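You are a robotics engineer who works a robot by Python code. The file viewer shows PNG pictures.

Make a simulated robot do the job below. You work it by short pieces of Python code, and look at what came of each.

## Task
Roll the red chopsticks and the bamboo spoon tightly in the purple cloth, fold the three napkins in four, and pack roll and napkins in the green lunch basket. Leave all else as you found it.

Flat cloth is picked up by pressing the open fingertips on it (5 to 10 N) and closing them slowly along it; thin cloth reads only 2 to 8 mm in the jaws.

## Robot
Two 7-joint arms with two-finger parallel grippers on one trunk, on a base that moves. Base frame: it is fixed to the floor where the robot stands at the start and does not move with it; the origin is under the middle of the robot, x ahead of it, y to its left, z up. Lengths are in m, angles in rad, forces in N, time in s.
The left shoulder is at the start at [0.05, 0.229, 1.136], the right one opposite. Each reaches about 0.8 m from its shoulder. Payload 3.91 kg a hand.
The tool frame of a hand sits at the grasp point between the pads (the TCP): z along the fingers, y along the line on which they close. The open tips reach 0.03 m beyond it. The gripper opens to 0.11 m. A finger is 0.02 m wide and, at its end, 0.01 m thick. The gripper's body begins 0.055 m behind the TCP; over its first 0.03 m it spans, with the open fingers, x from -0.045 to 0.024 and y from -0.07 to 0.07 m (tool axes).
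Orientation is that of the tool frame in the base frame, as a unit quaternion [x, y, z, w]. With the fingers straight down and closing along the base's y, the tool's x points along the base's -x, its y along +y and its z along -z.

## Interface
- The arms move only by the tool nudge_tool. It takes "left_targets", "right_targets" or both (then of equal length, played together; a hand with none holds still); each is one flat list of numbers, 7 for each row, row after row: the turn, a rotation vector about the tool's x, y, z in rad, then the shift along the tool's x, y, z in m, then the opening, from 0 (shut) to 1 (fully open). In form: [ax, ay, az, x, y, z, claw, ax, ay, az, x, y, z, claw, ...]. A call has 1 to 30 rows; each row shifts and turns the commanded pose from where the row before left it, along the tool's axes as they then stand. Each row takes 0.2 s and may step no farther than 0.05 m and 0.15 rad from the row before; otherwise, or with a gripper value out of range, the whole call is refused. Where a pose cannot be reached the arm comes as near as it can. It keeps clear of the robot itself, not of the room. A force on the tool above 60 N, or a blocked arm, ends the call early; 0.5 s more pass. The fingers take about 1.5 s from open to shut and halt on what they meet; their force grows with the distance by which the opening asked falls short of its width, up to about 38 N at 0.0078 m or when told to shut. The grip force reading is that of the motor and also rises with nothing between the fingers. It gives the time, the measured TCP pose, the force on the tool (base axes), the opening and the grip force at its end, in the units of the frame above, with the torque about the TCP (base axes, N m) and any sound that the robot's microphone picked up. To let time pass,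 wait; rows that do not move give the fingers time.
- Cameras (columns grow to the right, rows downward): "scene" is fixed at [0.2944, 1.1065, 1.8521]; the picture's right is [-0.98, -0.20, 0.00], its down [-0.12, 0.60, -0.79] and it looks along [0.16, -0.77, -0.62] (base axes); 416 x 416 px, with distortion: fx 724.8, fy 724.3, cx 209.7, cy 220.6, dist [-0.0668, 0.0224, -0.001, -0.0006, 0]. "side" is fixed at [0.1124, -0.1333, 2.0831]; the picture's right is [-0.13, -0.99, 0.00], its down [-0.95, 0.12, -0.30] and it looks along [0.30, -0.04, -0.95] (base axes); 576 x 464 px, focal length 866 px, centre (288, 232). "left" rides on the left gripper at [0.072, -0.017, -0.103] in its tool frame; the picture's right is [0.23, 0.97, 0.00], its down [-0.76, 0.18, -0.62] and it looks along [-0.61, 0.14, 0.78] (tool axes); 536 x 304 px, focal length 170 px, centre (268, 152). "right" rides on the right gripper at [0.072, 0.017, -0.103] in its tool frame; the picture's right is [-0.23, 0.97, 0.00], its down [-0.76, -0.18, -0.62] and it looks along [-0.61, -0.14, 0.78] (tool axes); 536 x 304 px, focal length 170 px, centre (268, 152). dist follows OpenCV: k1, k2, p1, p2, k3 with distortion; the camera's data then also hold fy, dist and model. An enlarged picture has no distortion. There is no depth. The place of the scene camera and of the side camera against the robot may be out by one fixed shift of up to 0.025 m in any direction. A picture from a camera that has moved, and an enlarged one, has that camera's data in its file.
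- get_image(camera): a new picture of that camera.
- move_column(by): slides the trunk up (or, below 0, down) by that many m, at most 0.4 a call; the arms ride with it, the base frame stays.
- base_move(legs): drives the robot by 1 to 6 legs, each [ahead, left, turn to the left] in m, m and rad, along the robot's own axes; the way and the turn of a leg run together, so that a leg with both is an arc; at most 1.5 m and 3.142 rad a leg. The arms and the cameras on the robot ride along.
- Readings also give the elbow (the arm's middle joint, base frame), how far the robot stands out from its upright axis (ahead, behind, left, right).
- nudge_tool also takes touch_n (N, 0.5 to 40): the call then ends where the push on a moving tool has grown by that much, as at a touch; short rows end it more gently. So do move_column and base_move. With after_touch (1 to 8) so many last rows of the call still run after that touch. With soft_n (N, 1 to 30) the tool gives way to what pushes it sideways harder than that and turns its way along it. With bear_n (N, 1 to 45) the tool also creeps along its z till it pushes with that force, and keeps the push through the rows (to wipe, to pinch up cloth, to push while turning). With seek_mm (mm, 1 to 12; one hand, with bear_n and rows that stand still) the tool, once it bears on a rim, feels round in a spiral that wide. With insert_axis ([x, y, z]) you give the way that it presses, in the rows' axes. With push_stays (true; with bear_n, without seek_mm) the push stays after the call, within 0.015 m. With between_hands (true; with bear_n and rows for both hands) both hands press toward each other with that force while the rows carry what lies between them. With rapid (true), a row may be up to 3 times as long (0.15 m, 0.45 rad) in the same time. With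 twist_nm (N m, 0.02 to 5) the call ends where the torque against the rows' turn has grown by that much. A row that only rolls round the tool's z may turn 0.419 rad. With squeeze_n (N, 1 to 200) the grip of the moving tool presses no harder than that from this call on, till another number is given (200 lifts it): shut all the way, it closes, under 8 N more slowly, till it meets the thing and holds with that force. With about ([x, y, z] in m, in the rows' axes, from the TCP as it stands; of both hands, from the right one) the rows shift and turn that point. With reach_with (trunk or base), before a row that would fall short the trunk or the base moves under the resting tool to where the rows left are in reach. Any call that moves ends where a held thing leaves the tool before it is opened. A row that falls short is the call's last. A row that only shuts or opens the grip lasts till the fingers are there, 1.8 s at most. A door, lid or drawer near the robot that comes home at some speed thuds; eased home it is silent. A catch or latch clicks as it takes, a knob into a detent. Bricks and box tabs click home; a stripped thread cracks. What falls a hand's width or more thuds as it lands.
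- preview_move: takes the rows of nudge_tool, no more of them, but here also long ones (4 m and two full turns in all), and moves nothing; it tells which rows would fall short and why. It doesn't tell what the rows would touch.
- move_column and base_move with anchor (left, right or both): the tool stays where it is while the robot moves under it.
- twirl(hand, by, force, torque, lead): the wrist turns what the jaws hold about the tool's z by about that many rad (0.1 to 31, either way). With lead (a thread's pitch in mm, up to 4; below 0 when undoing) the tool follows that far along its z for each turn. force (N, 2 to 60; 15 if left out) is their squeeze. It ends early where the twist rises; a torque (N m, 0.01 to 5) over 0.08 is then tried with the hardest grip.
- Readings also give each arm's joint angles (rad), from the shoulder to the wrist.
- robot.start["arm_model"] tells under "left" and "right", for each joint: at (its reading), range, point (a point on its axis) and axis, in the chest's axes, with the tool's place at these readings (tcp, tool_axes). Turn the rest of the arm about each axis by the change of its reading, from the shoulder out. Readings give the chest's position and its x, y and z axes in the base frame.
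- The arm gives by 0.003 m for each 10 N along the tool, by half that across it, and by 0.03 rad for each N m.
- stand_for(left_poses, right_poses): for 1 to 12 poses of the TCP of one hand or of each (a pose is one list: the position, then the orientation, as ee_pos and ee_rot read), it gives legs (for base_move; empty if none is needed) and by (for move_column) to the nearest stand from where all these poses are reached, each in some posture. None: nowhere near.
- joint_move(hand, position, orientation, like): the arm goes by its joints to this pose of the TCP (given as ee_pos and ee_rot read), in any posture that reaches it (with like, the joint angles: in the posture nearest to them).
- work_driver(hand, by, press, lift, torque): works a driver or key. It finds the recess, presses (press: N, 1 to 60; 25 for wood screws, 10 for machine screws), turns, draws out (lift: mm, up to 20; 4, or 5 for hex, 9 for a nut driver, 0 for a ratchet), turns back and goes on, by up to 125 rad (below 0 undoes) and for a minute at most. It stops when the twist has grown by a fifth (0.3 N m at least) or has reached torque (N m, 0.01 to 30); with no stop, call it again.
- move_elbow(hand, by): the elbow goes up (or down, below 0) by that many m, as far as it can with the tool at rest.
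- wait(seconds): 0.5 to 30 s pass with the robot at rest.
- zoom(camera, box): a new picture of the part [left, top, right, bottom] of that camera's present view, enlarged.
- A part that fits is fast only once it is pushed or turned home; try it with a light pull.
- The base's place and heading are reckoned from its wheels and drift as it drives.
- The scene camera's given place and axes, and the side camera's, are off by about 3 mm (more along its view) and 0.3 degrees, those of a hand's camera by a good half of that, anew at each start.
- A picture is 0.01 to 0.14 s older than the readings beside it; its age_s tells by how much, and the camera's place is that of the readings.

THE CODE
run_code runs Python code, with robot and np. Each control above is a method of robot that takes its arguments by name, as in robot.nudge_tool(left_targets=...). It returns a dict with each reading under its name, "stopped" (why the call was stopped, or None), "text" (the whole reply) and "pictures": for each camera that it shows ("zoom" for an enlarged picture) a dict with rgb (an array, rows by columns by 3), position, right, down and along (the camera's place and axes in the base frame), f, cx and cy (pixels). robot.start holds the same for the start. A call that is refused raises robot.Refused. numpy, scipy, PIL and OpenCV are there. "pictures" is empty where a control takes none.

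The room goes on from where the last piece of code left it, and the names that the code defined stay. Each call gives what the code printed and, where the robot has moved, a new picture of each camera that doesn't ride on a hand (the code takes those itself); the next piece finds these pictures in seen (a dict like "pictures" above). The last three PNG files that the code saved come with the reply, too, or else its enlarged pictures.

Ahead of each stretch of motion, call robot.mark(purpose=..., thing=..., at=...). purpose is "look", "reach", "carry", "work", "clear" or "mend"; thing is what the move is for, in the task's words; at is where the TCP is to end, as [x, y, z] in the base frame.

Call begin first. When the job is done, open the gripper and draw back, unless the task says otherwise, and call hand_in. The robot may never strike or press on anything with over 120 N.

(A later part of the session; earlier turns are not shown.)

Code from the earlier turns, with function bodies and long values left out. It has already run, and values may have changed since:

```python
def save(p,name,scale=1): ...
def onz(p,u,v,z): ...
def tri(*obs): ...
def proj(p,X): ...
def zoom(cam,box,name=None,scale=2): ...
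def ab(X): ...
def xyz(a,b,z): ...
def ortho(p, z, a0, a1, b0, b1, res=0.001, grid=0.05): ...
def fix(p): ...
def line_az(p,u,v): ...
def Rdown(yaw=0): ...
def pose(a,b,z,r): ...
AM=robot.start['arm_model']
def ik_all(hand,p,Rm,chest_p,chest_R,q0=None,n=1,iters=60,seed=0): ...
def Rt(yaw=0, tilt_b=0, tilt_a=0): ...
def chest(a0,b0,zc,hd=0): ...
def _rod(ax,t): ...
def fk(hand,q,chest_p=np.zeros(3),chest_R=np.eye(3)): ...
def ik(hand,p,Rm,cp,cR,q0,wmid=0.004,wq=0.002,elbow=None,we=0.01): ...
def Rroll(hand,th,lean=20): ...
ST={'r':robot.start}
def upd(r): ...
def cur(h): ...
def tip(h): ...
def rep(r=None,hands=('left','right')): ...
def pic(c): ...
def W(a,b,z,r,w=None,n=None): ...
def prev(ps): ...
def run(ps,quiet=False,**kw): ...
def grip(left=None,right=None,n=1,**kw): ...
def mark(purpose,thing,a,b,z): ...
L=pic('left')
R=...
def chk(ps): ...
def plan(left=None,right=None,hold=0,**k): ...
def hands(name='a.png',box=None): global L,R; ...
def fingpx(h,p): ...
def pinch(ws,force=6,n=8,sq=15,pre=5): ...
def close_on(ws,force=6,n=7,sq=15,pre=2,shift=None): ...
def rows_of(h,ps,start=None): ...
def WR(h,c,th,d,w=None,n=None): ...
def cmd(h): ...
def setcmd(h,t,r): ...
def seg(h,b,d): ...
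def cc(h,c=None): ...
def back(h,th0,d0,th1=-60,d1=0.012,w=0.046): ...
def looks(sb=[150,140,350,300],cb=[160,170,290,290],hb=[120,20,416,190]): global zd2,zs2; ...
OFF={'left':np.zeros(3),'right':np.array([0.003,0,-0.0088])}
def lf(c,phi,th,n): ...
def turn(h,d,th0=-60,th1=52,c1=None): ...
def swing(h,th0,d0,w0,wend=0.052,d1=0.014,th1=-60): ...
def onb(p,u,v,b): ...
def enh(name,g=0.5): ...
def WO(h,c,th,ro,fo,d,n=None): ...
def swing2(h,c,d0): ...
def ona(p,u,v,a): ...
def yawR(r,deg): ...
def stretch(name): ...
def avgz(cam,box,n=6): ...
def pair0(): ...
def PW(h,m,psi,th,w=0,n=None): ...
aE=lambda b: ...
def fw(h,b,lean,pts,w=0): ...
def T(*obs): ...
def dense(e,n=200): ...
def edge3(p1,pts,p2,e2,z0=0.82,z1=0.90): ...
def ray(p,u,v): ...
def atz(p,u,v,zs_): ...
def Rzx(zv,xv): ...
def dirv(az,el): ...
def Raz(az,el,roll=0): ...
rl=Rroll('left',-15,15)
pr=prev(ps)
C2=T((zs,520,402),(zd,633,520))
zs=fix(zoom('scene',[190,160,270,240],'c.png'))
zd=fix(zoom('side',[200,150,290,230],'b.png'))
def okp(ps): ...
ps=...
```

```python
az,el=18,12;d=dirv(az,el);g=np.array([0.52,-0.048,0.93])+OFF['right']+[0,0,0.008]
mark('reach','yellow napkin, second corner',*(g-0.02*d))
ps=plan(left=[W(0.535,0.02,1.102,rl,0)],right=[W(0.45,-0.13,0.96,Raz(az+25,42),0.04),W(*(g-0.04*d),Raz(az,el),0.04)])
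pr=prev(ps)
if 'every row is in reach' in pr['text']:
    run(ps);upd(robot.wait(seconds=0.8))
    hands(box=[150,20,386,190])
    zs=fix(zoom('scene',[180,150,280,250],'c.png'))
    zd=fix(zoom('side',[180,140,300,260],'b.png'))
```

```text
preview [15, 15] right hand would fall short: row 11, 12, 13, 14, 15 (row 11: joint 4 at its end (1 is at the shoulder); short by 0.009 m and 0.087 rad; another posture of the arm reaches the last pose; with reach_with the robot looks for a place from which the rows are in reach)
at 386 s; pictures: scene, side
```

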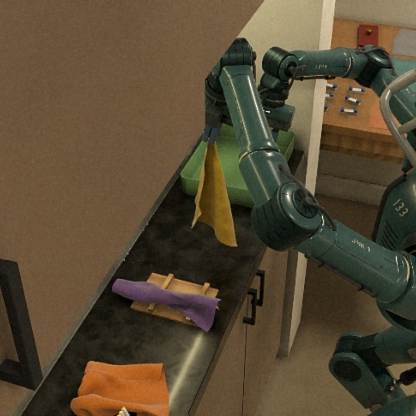

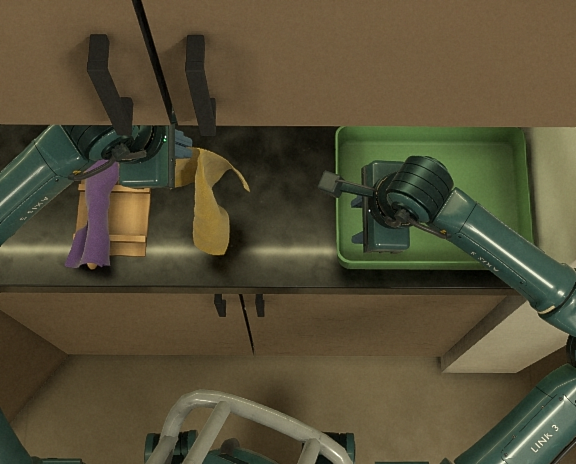

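```python
az,el=22,14;d=dirv(az,el);g=np.array([0.565,-0.043,0.93])+OFF['right']+[0,0,0.008]
mark('reach','yellow napkin, second corner',*(g-0.02*d))
ps=plan(left=[W(0.565,0.025,1.122,rl,0),W(0.575,0.028,1.102,rl,0,n=6)],right=[W(0.48,-0.13,0.96,Raz(az+25,42),0.04),W(*(g-0.045*d),Raz(az,el),0.04)])
pr=prev(ps)
if 'every row is in reach' in pr['text']:
    run(ps);upd(robot.wait(seconds=0.8))
    hands(box=[150,20,386,190])
    zs=fix(zoom('scene',[165,150,265,250],'c.png'))
    zd=fix(zoom('side',[180,120,300,240],'b.png'))
```

```text
preview [14, 14] right hand would fall short: row 14 (row 14: joint 5 at its end (1 is at the shoulder); short by 0.009 m and 0.035 rad; another posture of the arm reaches the last pose; with reach_with the robot looks for a place from which the rows are in reach)
at 386 s; pictures: scene, side
```

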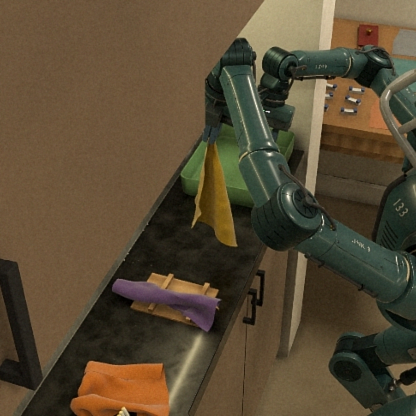

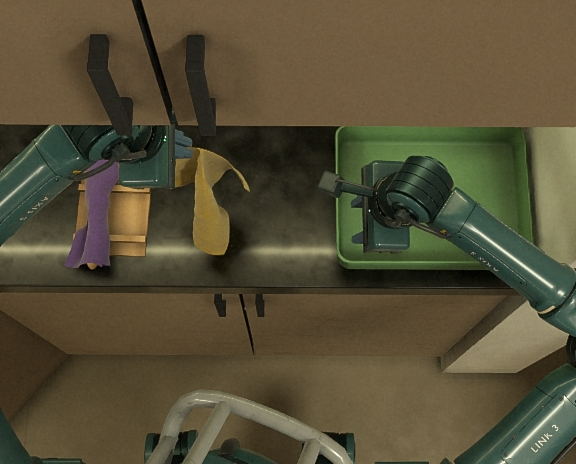

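```python
print(AM['right']['range'])
for az,el in((22,22),(22,28),(35,15),(35,22),(50,14),(50,20),(5,20),(65,14)):
    d=dirv(az,el);g=np.array([0.565,-0.043,0.93])+OFF['right']+[0,0,0.008]
    ps=plan(right=[W(0.48,-0.13,0.96,Raz((az+90)/2,45),0.04),W(*(g-0.045*d),Raz(az,el),0.04),W(*(g+0.02*d),Raz(az,el),0.04)])
    print(az,el,okp(ps)[:150])
print([k for k in ST.keys()])
```

```text
[[-1.15192, 2.96706], [-0.40143, 2.56563], [-2.56563, 2.56563], [0.03491, 2.51327], [-2.86234, 2.86234], [-2.00713, 2.00713], [-3.00197, 3.00197]]
22 22 every row is in reach
22 28 every row is in reach
35 15 every row is in reach
35 22 every row is in reach
50 14 every row is in reach
50 20 every row is in reach
5 20 every row is in reach
65 14 every row is in reach
['r']
at 386 s; pictures: scene, side
```

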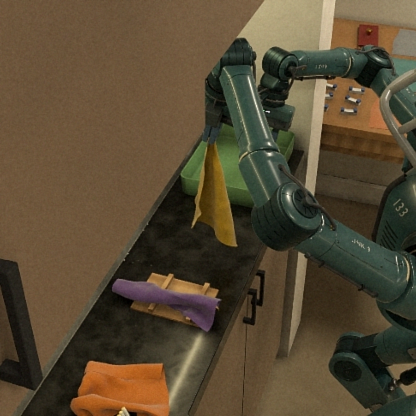

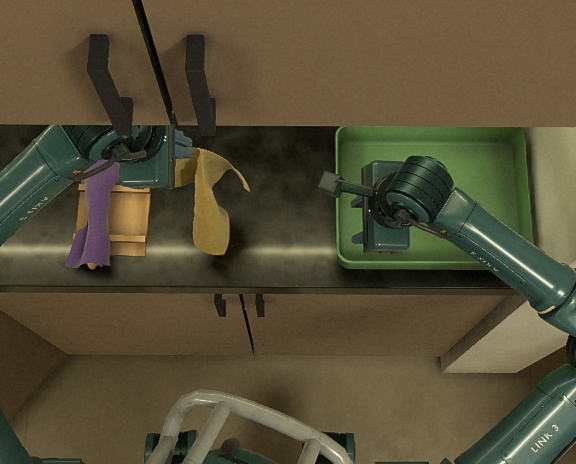

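```python
az,el=40,17;d=dirv(az,el);g=np.array([0.575,-0.043,0.93])+OFF['right']+[0,0,0.008]
mark('reach','yellow napkin, second corner',*(g-0.02*d))
rl=yawR(Rroll('left',-15,15),15)
ps=plan(left=[W(0.56,0.025,1.122,rl,0),W(0.565,0.028,1.102,rl,0,n=6)],right=[W(0.50,-0.14,0.96,Raz(62,45),0.04),W(*(g-0.045*d),Raz(az,el),0.04)])
t=okp(ps);print(t)
if 'every row is in reach' in t:
    run(ps);upd(robot.wait(seconds=0.8))
    hands(box=[150,20,386,190])
    zs=fix(zoom('scene',[165,150,265,250],'c.png'))
    zd=fix(zoom('side',[180,120,300,240],'b.png'))
```

```text
every row is in reach
t 389.3 stopped: None
  left tip [0.5647 0.0285 1.1017] x [ 0.18 -0.95  0.25] z [ 0.3  -0.18 -0.93] w 0.0018 gf 22.6 F [-0.7, -0.7, -0.8] 
      q [2.21, 0.34, -1.58, 1.21, -1.2, 1.62, -0.41] elbow [0.33 0.28 1.19]
  right tip [ 0.5444 -0.0709  0.9422] x [0.22 0.19 0.96] z [ 0.73  0.62 -0.29] w 0.0385 gf 0.1 F [-0.2, 0.6, 0.2] 
      q [1.42, 0.92, -1.41, 2.26, -2.63, 0.74, 1.08] elbow [ 0.29 -0.49  0.98]
   ["left joints allow a turn about the tool's z of: [2.618, -3.84]", "right joints allow a turn about the tool's z of: [3.316, -4.538]"]
at 391 s; pictures: scene, side, a.png, c.png, b.png
```

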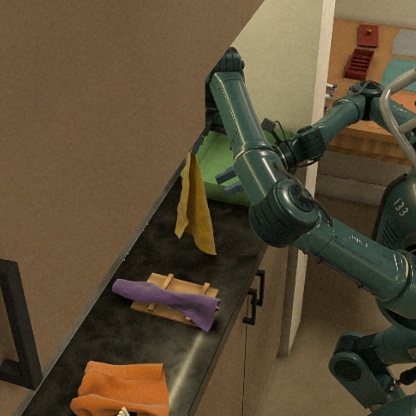

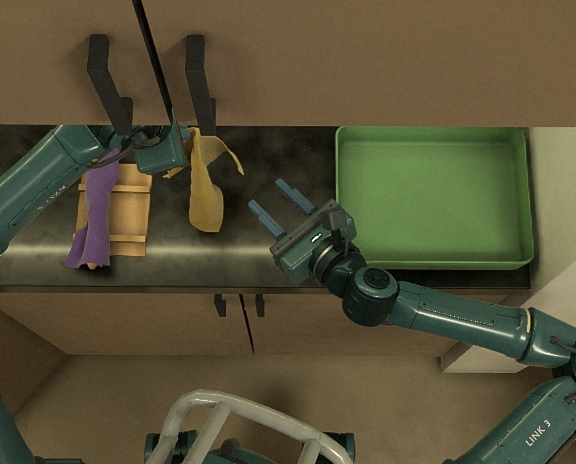

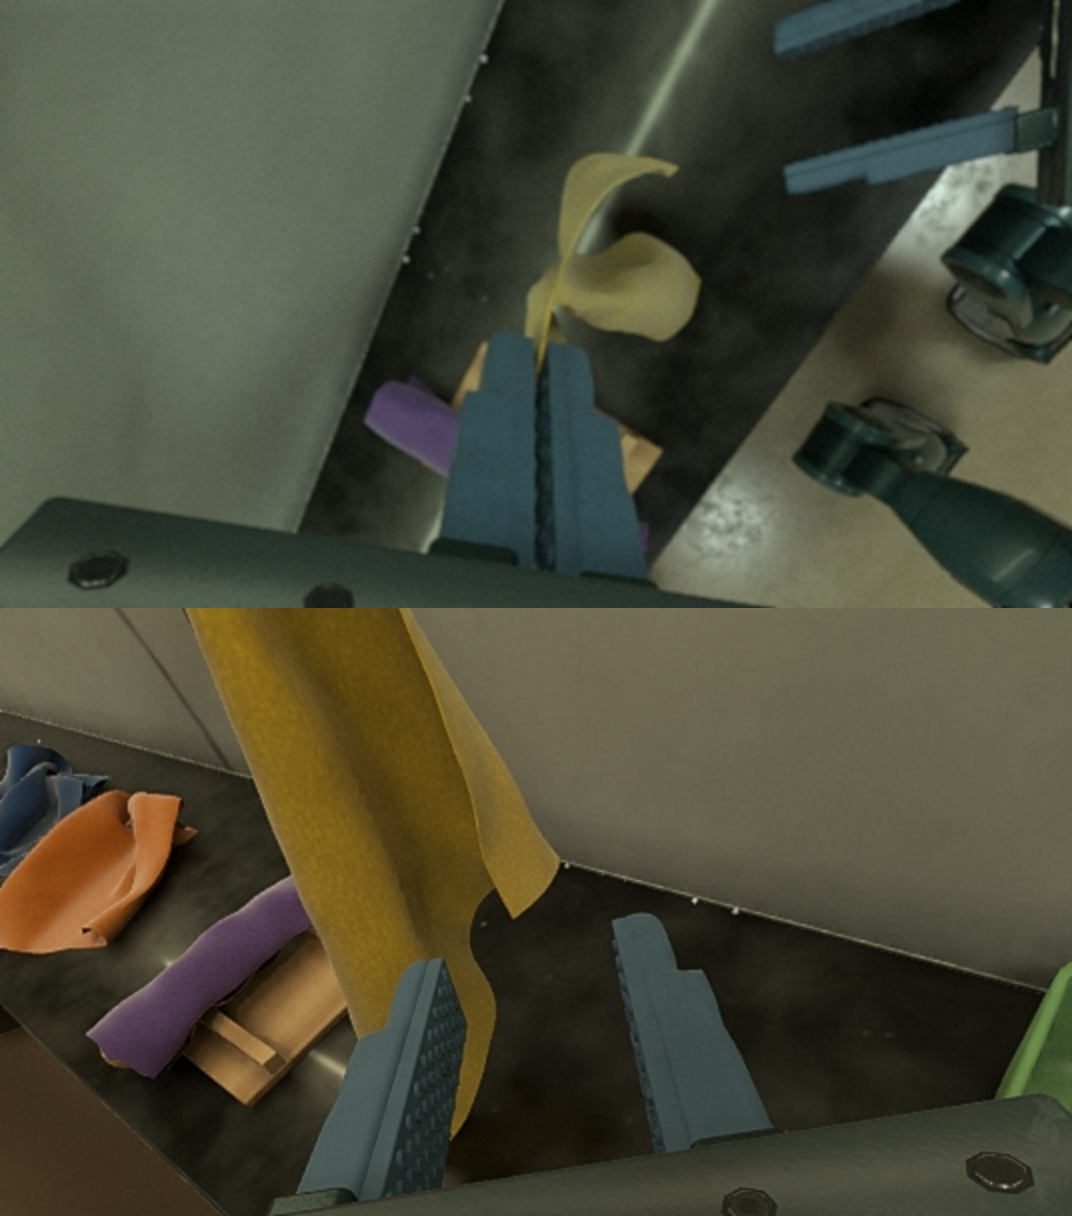

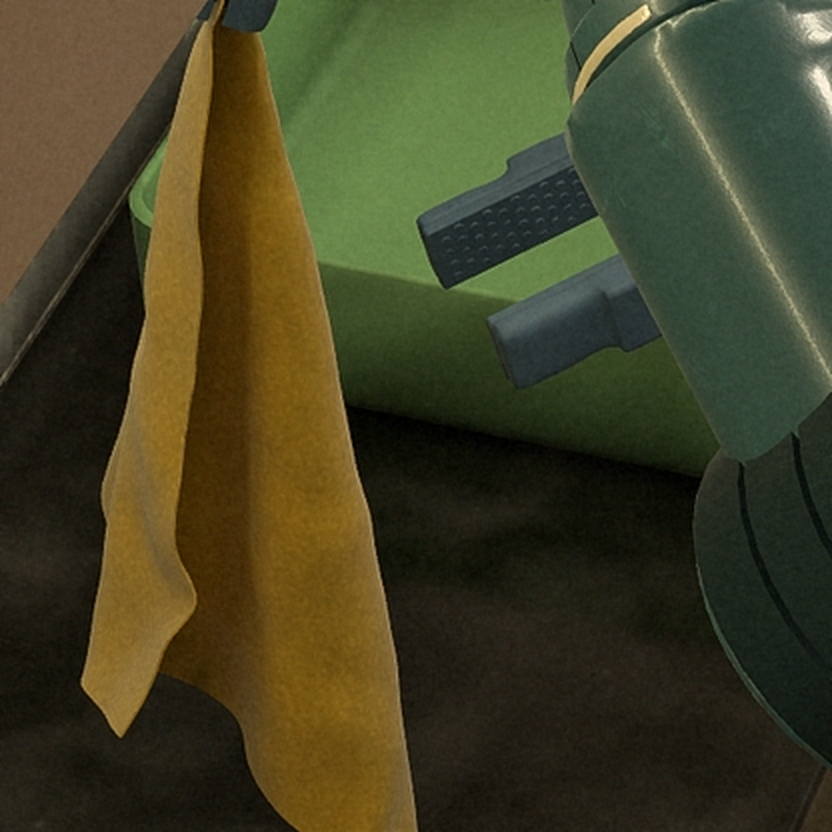

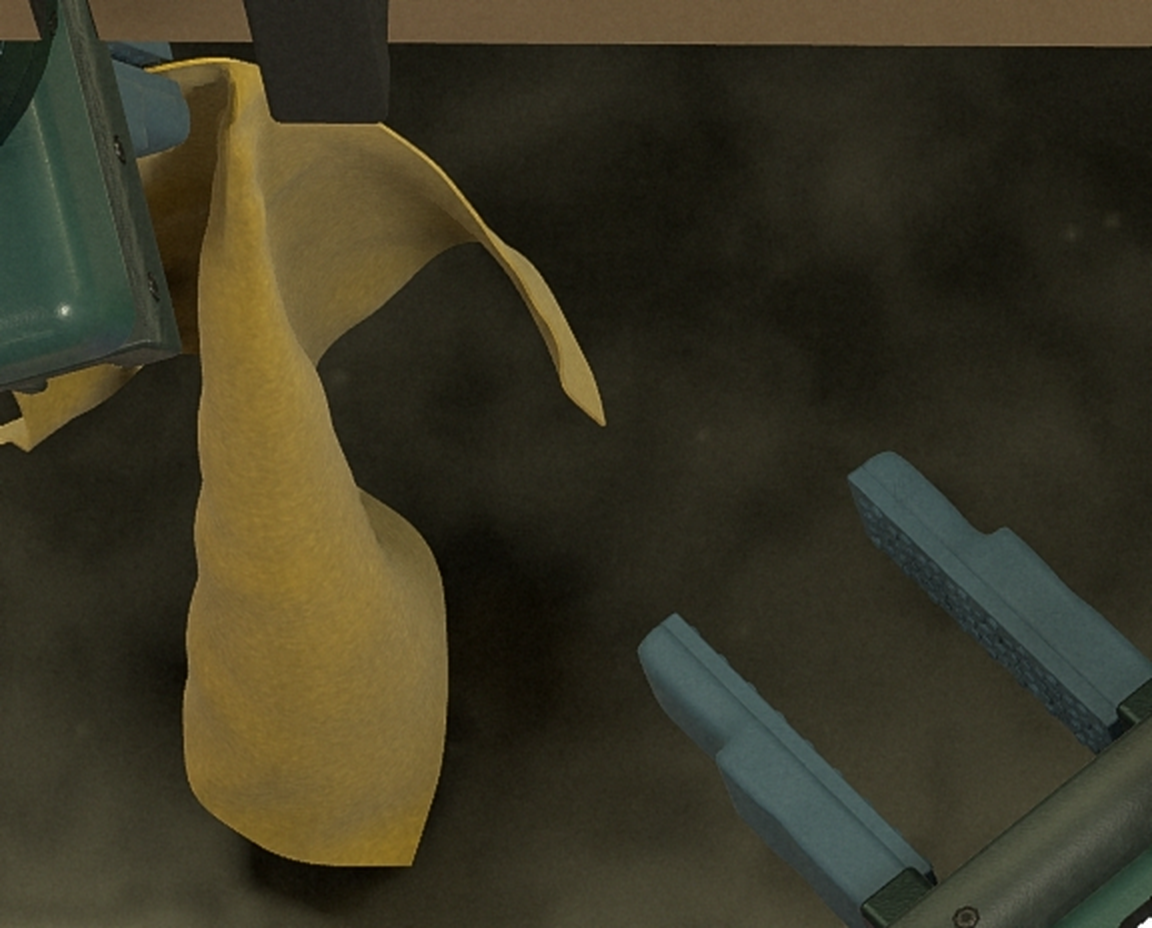

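```python
print('C2 L+side',T((L,678,168),(zd,605,426)),'R+side',T((R,514,310),(zd,605,426)),'R+L',T((R,514,310),(L,678,168)))
print('Lfinger side+scene',T((zd,676,613),(zs,488,320)),'R+side',T((zd,676,613),(R,442,350)),'R+L',T((L,785,168),(R,442,350)))
print('Rfinger side+scene',T((zd,849,477),(zs,418,222)),'R+side',T((zd,849,477),(R,612,313)))
p,r=cur('right');M=r.as_matrix()
for s in(1,-1):print(np.round(ab(p+M@[0.01,s*0.0193,0.03]),4))
print('lower edge',T((R,558,255),(zd,520,255)), T((R,558,255),(L,600,153)))
```

```text
C2 L+side [ 0.5643 -0.04    0.9559] R+side [ 0.573  -0.039   0.9293] R+L [ 0.5658 -0.0416  0.9333]
Lfinger side+scene [ 0.5259 -0.0551  0.9634] R+side [ 0.5301 -0.0549  0.9554] R+L [ 0.527  -0.0583  0.9597]
Rfinger side+scene [ 0.5529 -0.0857  0.9668] R+side [ 0.5556 -0.0862  0.9565]
[ 0.5591 -0.0839  0.952 ]
[ 0.5342 -0.0544  0.9519]
lower edge [ 0.6149 -0.0218  0.9133] [ 0.6017 -0.0313  0.9241]
at 391 s; pictures: none, as the robot has not moved
```

```python
az,el=33,18;d=dirv(az,el);C2=np.array([0.575,-0.038,0.926]);g=C2+0.017*dirv(25,18)+0.007*dirv(az,el-90)
mark('reach','yellow napkin, second corner',*(g-0.03*d))
ps=plan(right=[W(*(g-0.02*d),Raz(az,el),0.036,n=3),W(*g,Raz(az,el),0.026,n=3)],hold=1)
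t=okp(ps);print(t)
if 'every row is in reach' in t:
    run(ps)
    hands(box=[150,20,386,190])
    zd=fix(zoom('side',[180,120,300,240],'b.png'))
```

```text
every row is in reach
t 392.8 stopped: None
  right tip [ 0.5913 -0.03    0.9279] x [0.26 0.17 0.95] z [ 0.8   0.51 -0.31] w 0.0271 gf 0.0 F [-0.2, 0.6, 0.0] 
      q [1.4, 0.66, -1.42, 2.07, -2.74, 0.91, 1.17] elbow [ 0.34 -0.43  0.97]
   ["right joints allow a turn about the tool's z of: [2.967, -4.712]"]
at 393 s; pictures: scene, side, a.png, b.png
```

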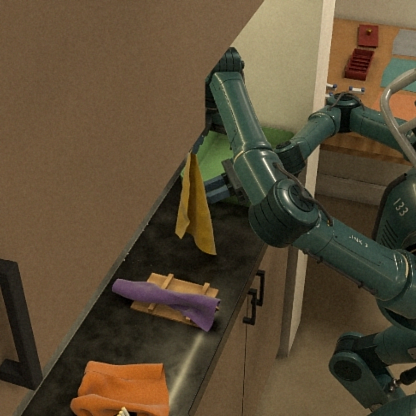

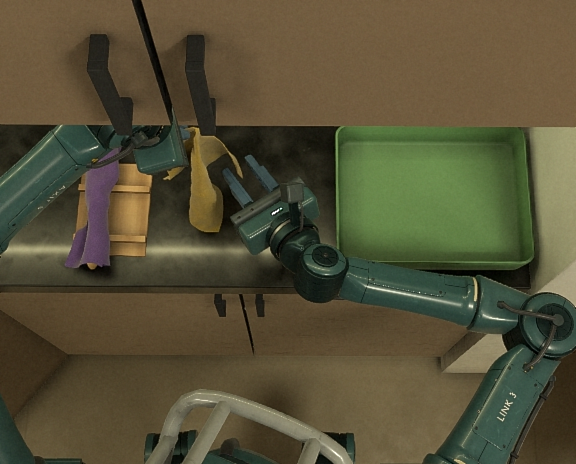

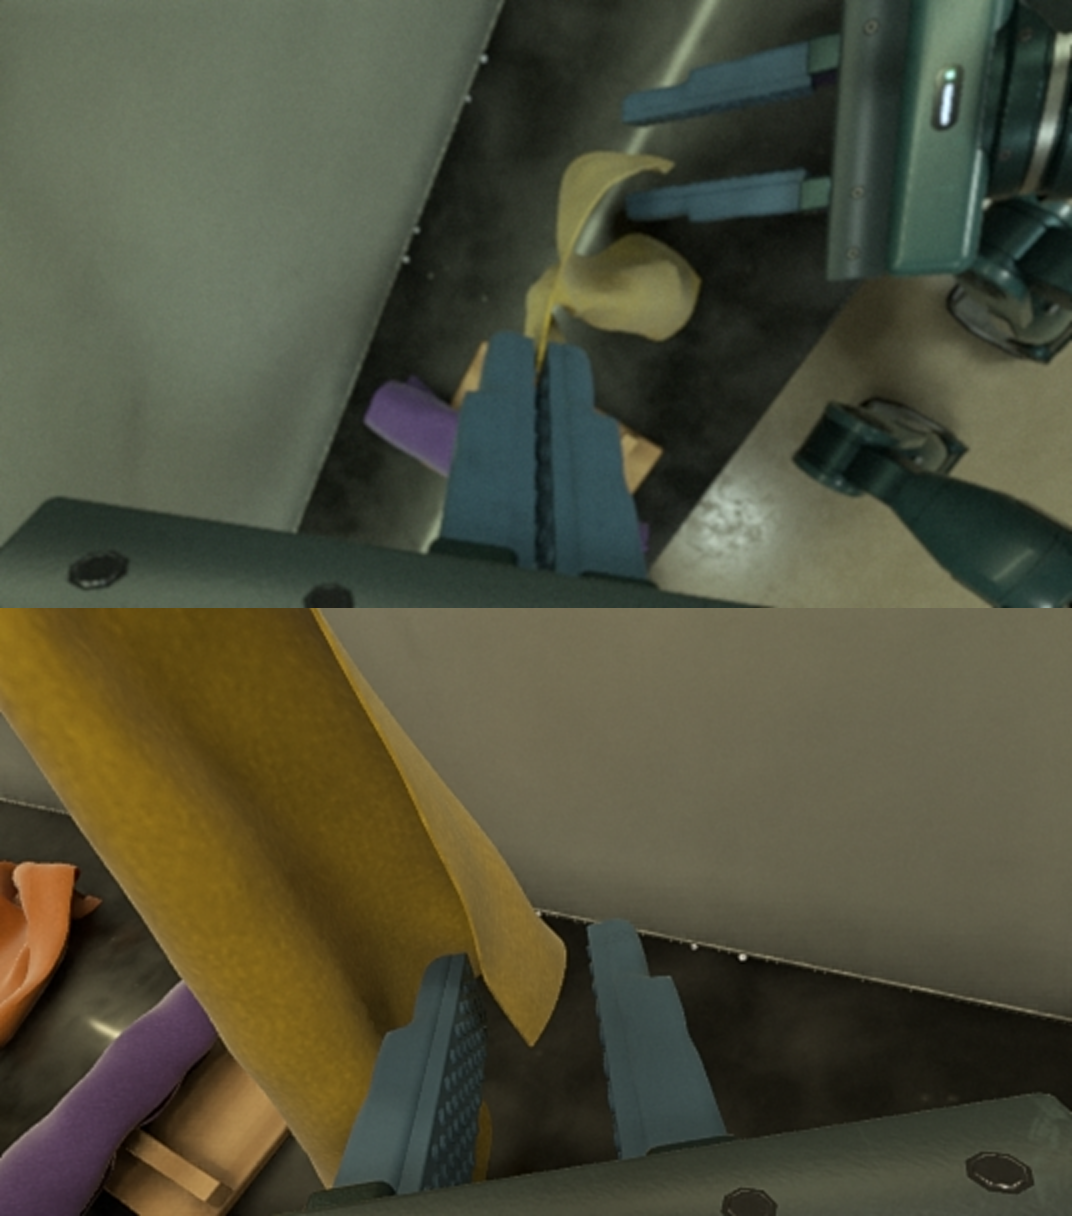

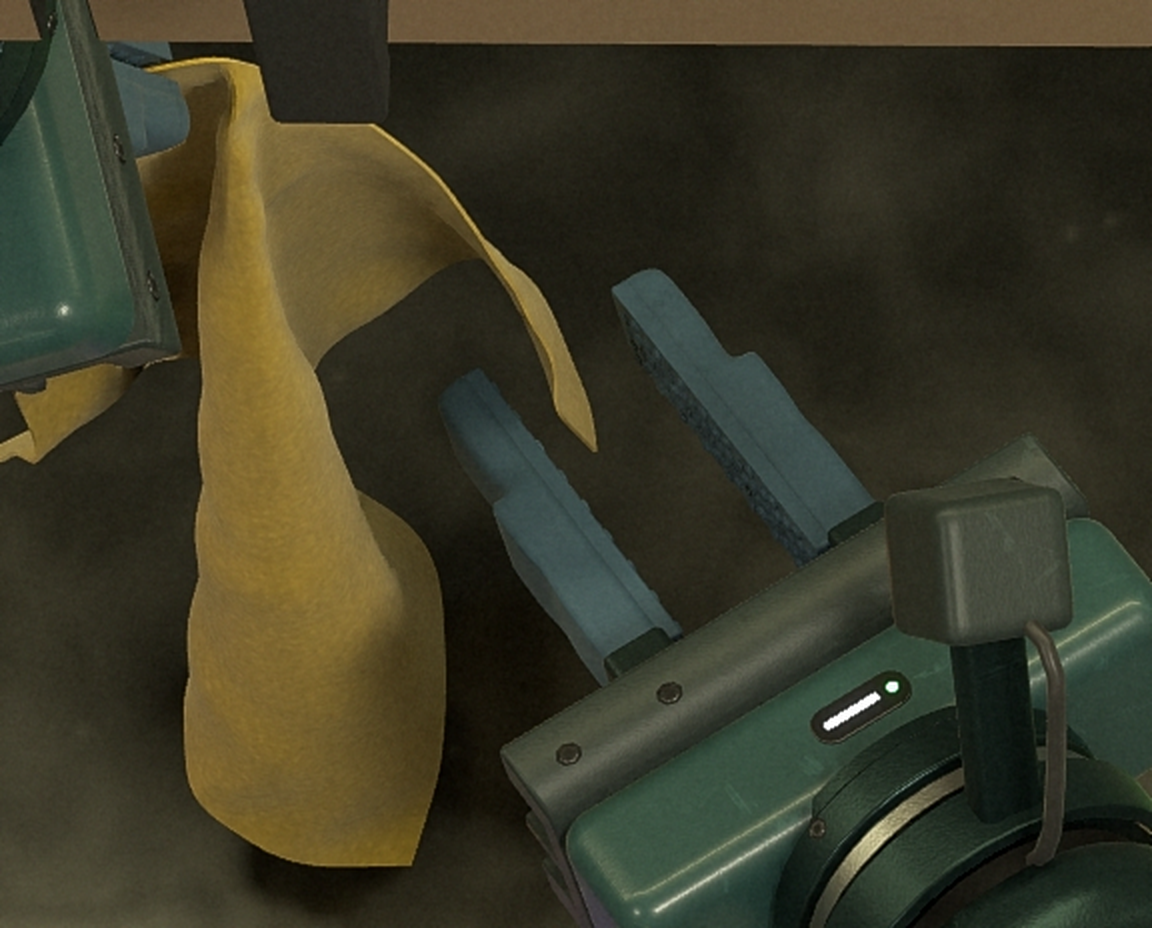

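```python
grip(right=0,squeeze_n=25)
mark('work','yellow napkin, spread between the hands',0.46,-0.12,1.07)
def RW(a,b,z,r,w=0,n=None): return W(a+OFF['right'][0],b,z+OFF['right'][2],r,w,n)
ps=plan(left=[W(0.52,0.05,1.08,yawR(Rroll('left',-10,12),7),0),W(0.455,0.058,1.05,Rroll('left',-5,5),0)],
        right=[RW(0.53,-0.10,0.98,Raz(62,45)),RW(0.455,-0.120,1.05,Rroll('right',-5,14))])
for i in range(0,len(ps['left']),2):
    print(np.round(np.linalg.norm((ps['left'][i][0]+0.03*ps['left'][i][1].as_matrix()[:,2])-(ps['right'][i][0]+0.03*ps['right'][i][1].as_matrix()[:,2]-xyz(*OFF['right']))),3),end=' ')
t=okp(ps);print(t)
```

```text
t 394.2 stopped: None
  right tip [ 0.5914 -0.0301  0.9278] x [0.26 0.17 0.95] z [ 0.8   0.51 -0.31] w 0.0018 gf 38.2 F [-0.3, 0.3, 0.2] 
      q [1.4, 0.66, -1.42, 2.07, -2.74, 0.91, 1.17] elbow [ 0.34 -0.43  0.97]
   ["right joints allow a turn about the tool's z of: [2.967, -4.712]"]
0.176 0.178 0.181 0.18 0.177 0.177 0.178 every row is in reach
at 394 s; pictures: scene, side
```

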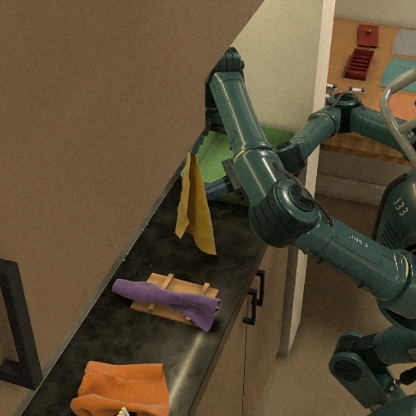

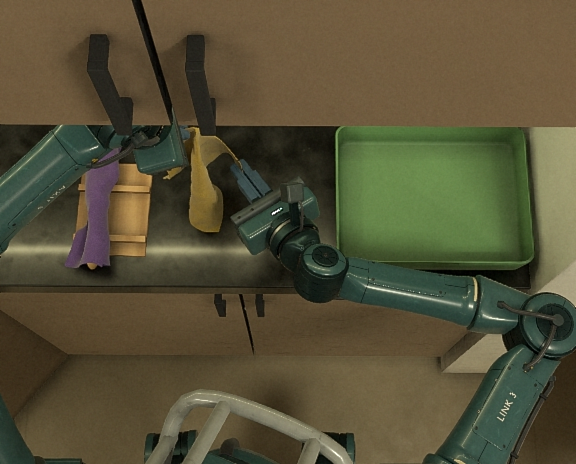

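```python
run(ps,squeeze_n=25);upd(robot.wait(seconds=0.6))
hands()
zs=fix(zoom('scene',[160,90,340,270],'c.png'))
zd=fix(zoom('side',[120,150,380,340],'b.png'))
```

```text
t 397.2 stopped: None
  left tip [0.4554 0.0577 1.0501] x [-0.01 -1.    0.09] z [ 0.09 -0.09 -0.99] w 0.0018 gf 22.7 F [-0.4, -0.3, -0.3] 
      q [2.2, 0.51, -1.56, 1.61, -1.04, 1.74, -0.4] elbow [0.31 0.33 1.17]
  right tip [ 0.4584 -0.12    1.0413] x [-0.03  0.97  0.24] z [ 0.08  0.24 -0.97] w 0.0018 gf 23.3 F [0.8, 0.9, -0.3] 
      q [2.09, 0.62, -1.44, 1.68, -1.06, 1.67, -0.4] elbow [ 0.32 -0.42  1.14]
   ["left joints allow a turn about the tool's z of: [2.618, -4.014]", "right joints allow a turn about the tool's z of: [4.014, -2.618]"]
at 398 s; pictures: scene, side, a.png, c.png, b.png
```

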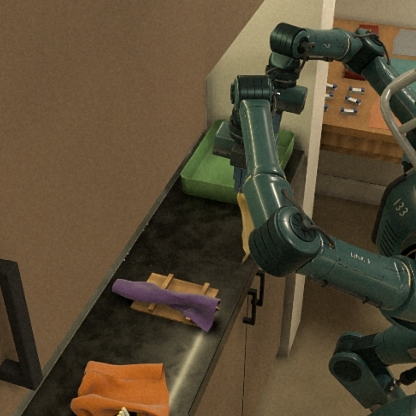

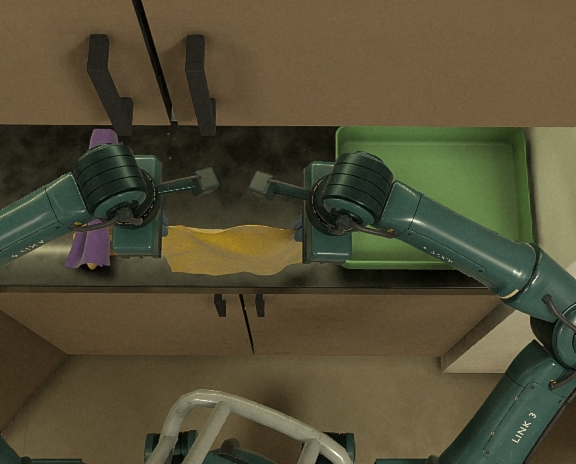

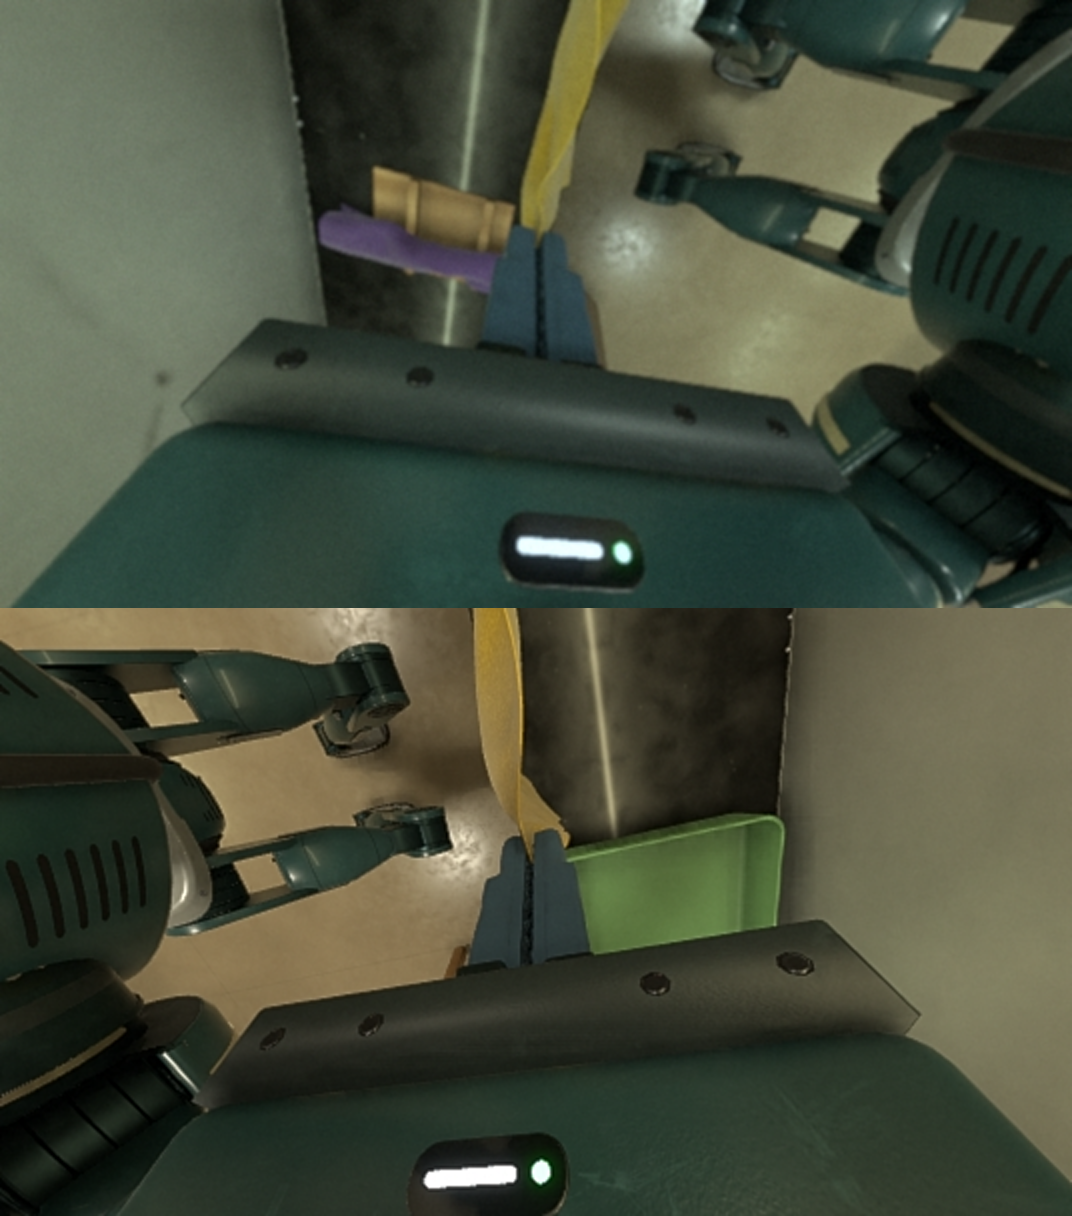

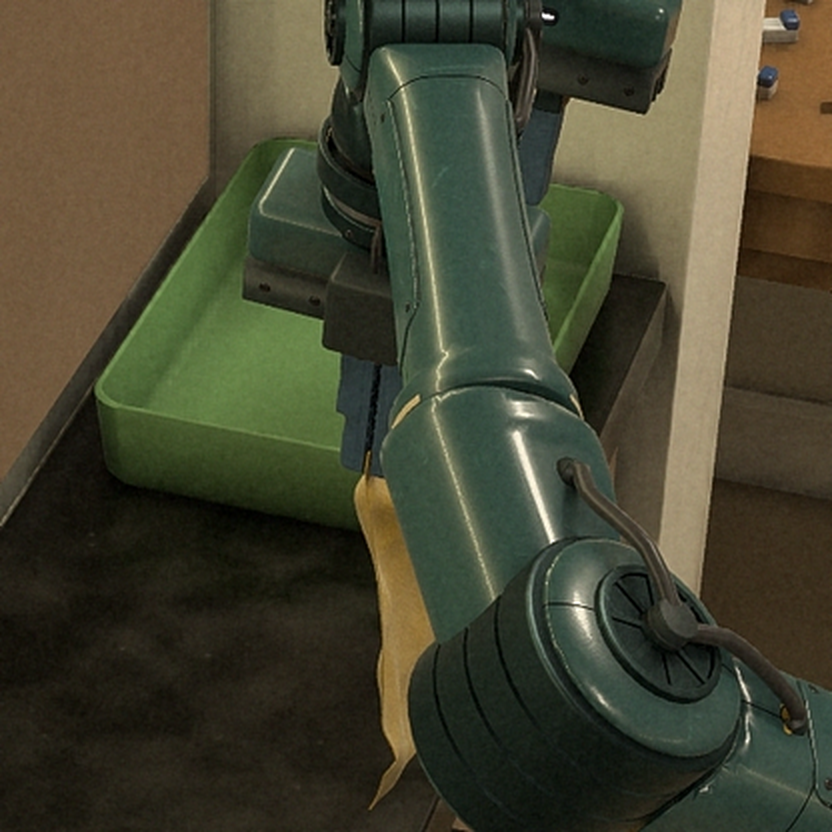

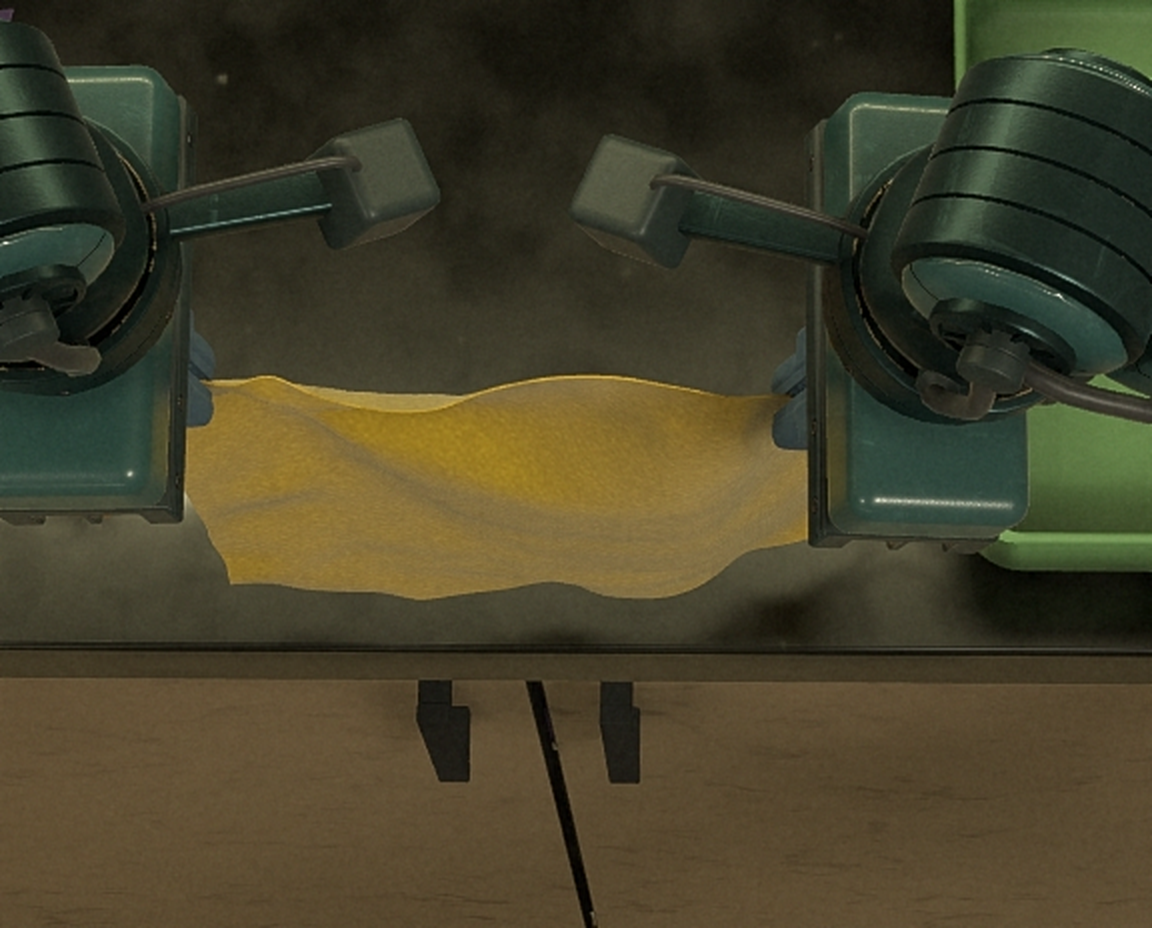

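```python
def both(pts,bl,br,ll=5,lr=12,**k):
    return plan(left=[W(a,bl,z,Rroll('left',th,ll),0,n=n) for a,z,th,n in pts],right=[RW(a,br,z,Rroll('right',th,lr),0,n=n) for a,z,th,n in pts],**k)
mark('work','yellow napkin, first fold',0.50,0.06,0.86)
ps=both([(0.415,1.035,-5,3),(0.405,0.985,-3,3),(0.45,0.95,0,3),(0.52,0.93,0,4),(0.585,0.925,0,5)],0.062,-0.123)
t=okp(ps);print(t)
if 'every row is in reach' in t:
    run(ps,squeeze_n=25)
    hands()
    zs=fix(zoom('scene',[150,150,300,300],'c.png'))
    zd=fix(zoom('side',[130,120,360,310],'b.png'))
```

```text
every row is in reach
t 402.8 stopped: None
  left tip [0.5841 0.063  0.9252] x [ 0.01 -1.    0.09] z [-0.   -0.09 -1.  ] w 0.0018 gf 22.6 F [-0.3, -0.5, -0.1] 
      q [1.92, 0.35, -1.71, 1.18, -1.2, 1.61, -0.74] elbow [0.37 0.29 1.11]
  right tip [ 0.5874 -0.1232  0.9155] x [0.   0.98 0.2 ] z [ 0.    0.2  -0.98] w 0.0018 gf 22.9 F [0.8, 0.3, 0.0] 
      q [1.83, 0.44, -1.59, 1.23, -1.24, 1.58, -0.74] elbow [ 0.37 -0.37  1.08]
   ["left joints allow a turn about the tool's z of: [2.269, -4.014]", "right joints allow a turn about the tool's z of: [4.014, -2.269]"]
at 403 s; pictures: scene, side, a.png, c.png, b.png
```

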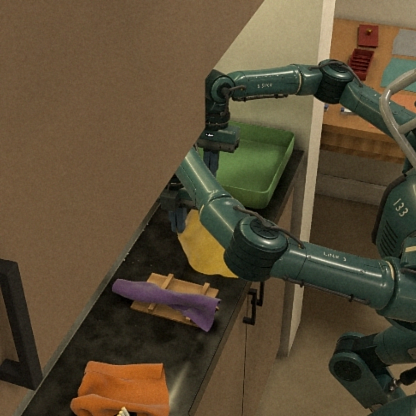

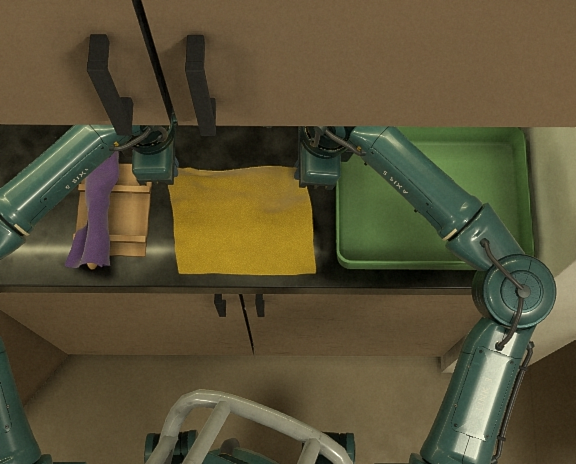

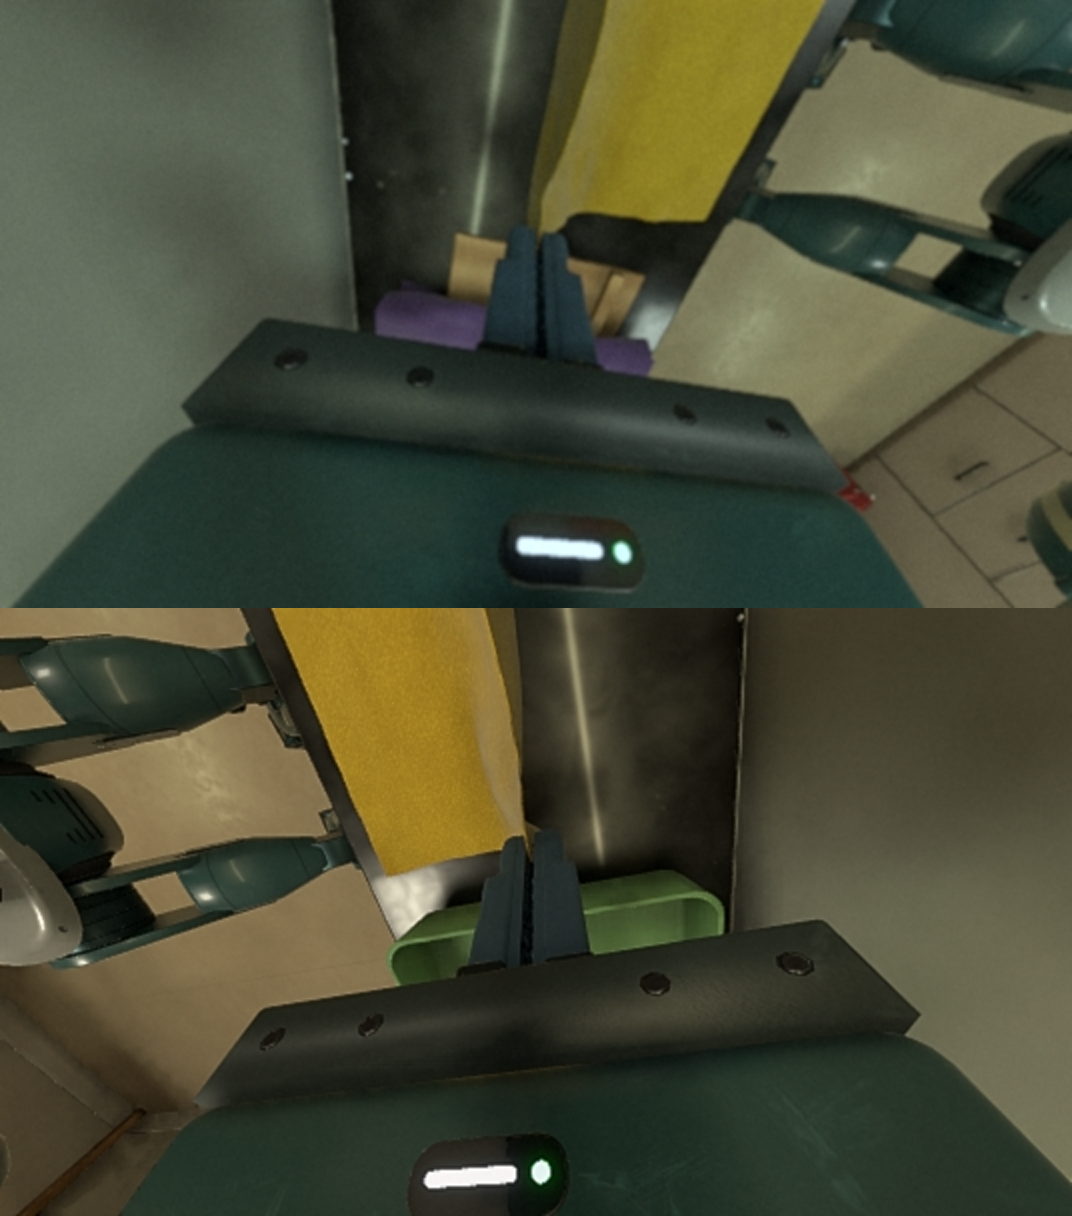

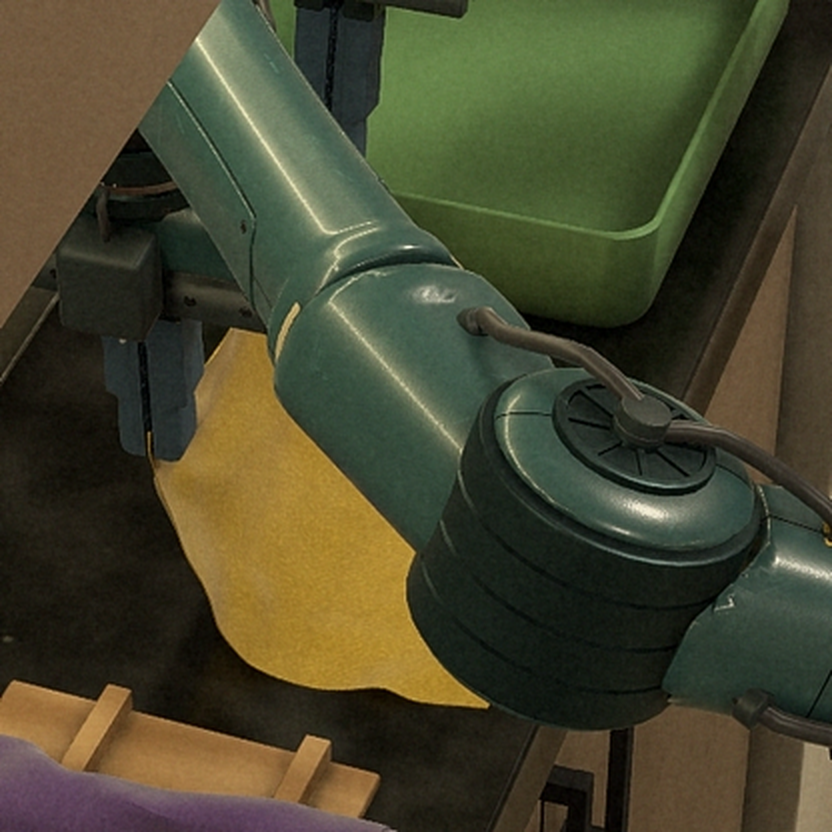

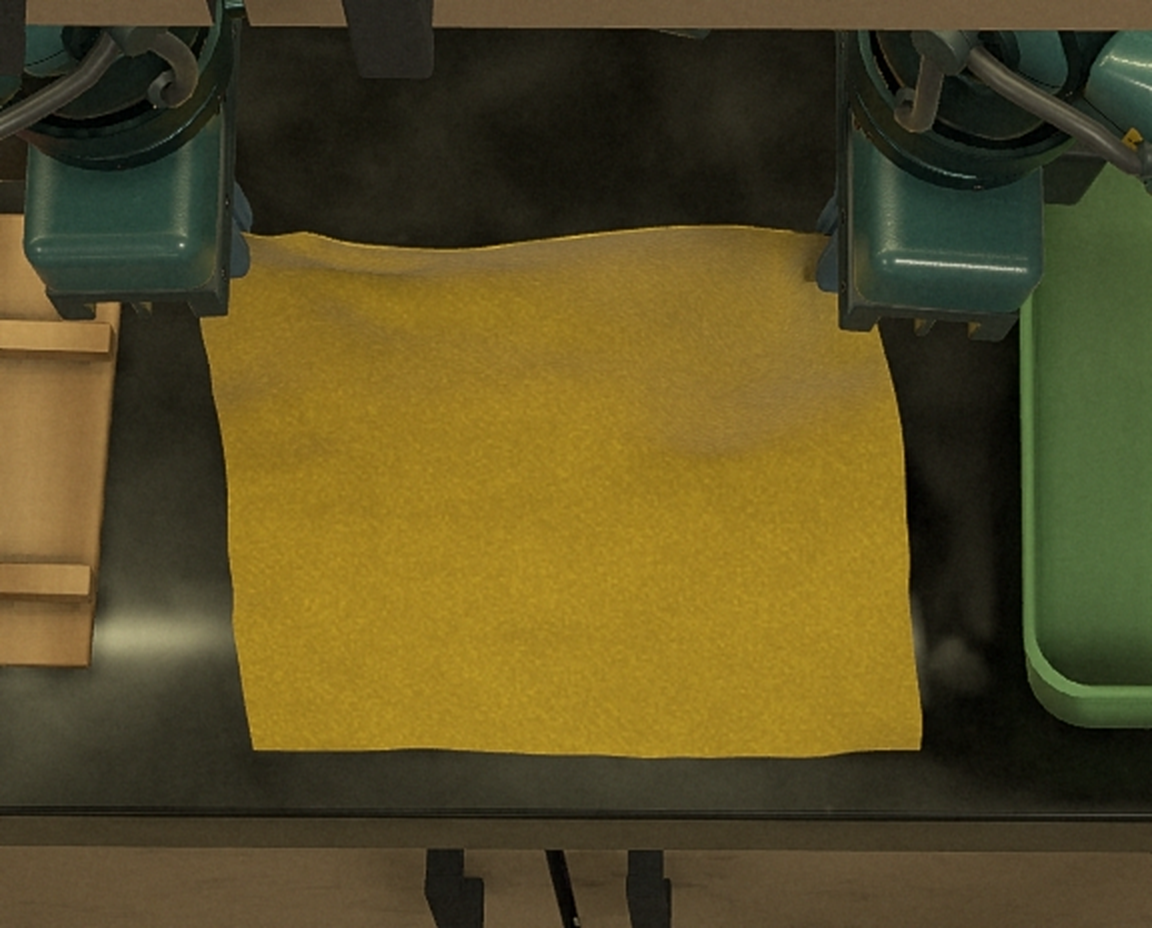

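```python
print(atz(zd,254,749,0.826),atz(zd,921,750,0.826),atz(L,706,221,0.826),atz(R,387,875-608,0.8175))
print('top edge at pads',atz(zd,245,234,0.935),atz(zd,825,235,0.935))
```

```text
[array([0.4566, 0.0608, 0.826 ])] [array([ 0.4562, -0.1451,  0.826 ])] [array([0.4551, 0.0583, 0.826 ])] [array([ 0.4578, -0.1432,  0.8175])]
top edge at pads [array([0.584 , 0.0551, 0.935 ])] [array([ 0.5837, -0.1149,  0.935 ])]
at 403 s; pictures: none, as the robot has not moved
```

```python
def both2(pts,ll=5,lr=10,w=0,**k):
    return plan(left=[W(a,bl,z,Rroll('left',th,ll),w,n=n) for a,z,th,bl,br,n in pts],right=[RW(a,br,z,Rroll('right',th,lr),w,n=n) for a,z,th,bl,br,n in pts],**k)
mark('work','yellow napkin, first fold',0.45,0.052,0.86)
ps=both2([(0.555,0.917,-12,0.059,-0.127,3),(0.52,0.904,-26,0.056,-0.131,3),(0.492,0.882,-38,0.053,-0.134,3),(0.478,0.860,-46,0.052,-0.135,3)])
t=okp(ps);print(t)
if 'every row is in reach' in t:
    run(ps,squeeze_n=25)
    hands(box=[130,0,406,170])
    zs=fix(zoom('scene',[170,190,280,300],'c.png'))
    zd=fix(zoom('side',[140,150,350,320],'b.png'))
```

```text
every row is in reach
t 406.1 stopped: None
  left tip [0.4785 0.052  0.8591] x [-0.07 -1.    0.05] z [ 0.72 -0.09 -0.69] w 0.0018 gf 22.8 F [-0.3, -1.9, -1.8] 
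      q [1.98, 0.58, -1.94, 2.37, -2.26, 1.35, 0.32] elbow [0.34 0.36 1.11]
  right tip [ 0.4809 -0.1353  0.8516] x [-0.13  0.98  0.13] z [ 0.71  0.18 -0.69] w 0.0018 gf 23.1 F [-0.1, 0.6, -0.2] 
      q [1.81, 0.82, -1.83, 2.43, -2.36, 1.28, 0.15] elbow [ 0.31 -0.47  1.06]
   ["left joints allow a turn about the tool's z of: [3.84, -3.491]", "right joints allow a turn about the tool's z of: [3.84, -3.665]"]
at 406 s; pictures: scene, side, a.png, c.png, b.png
```

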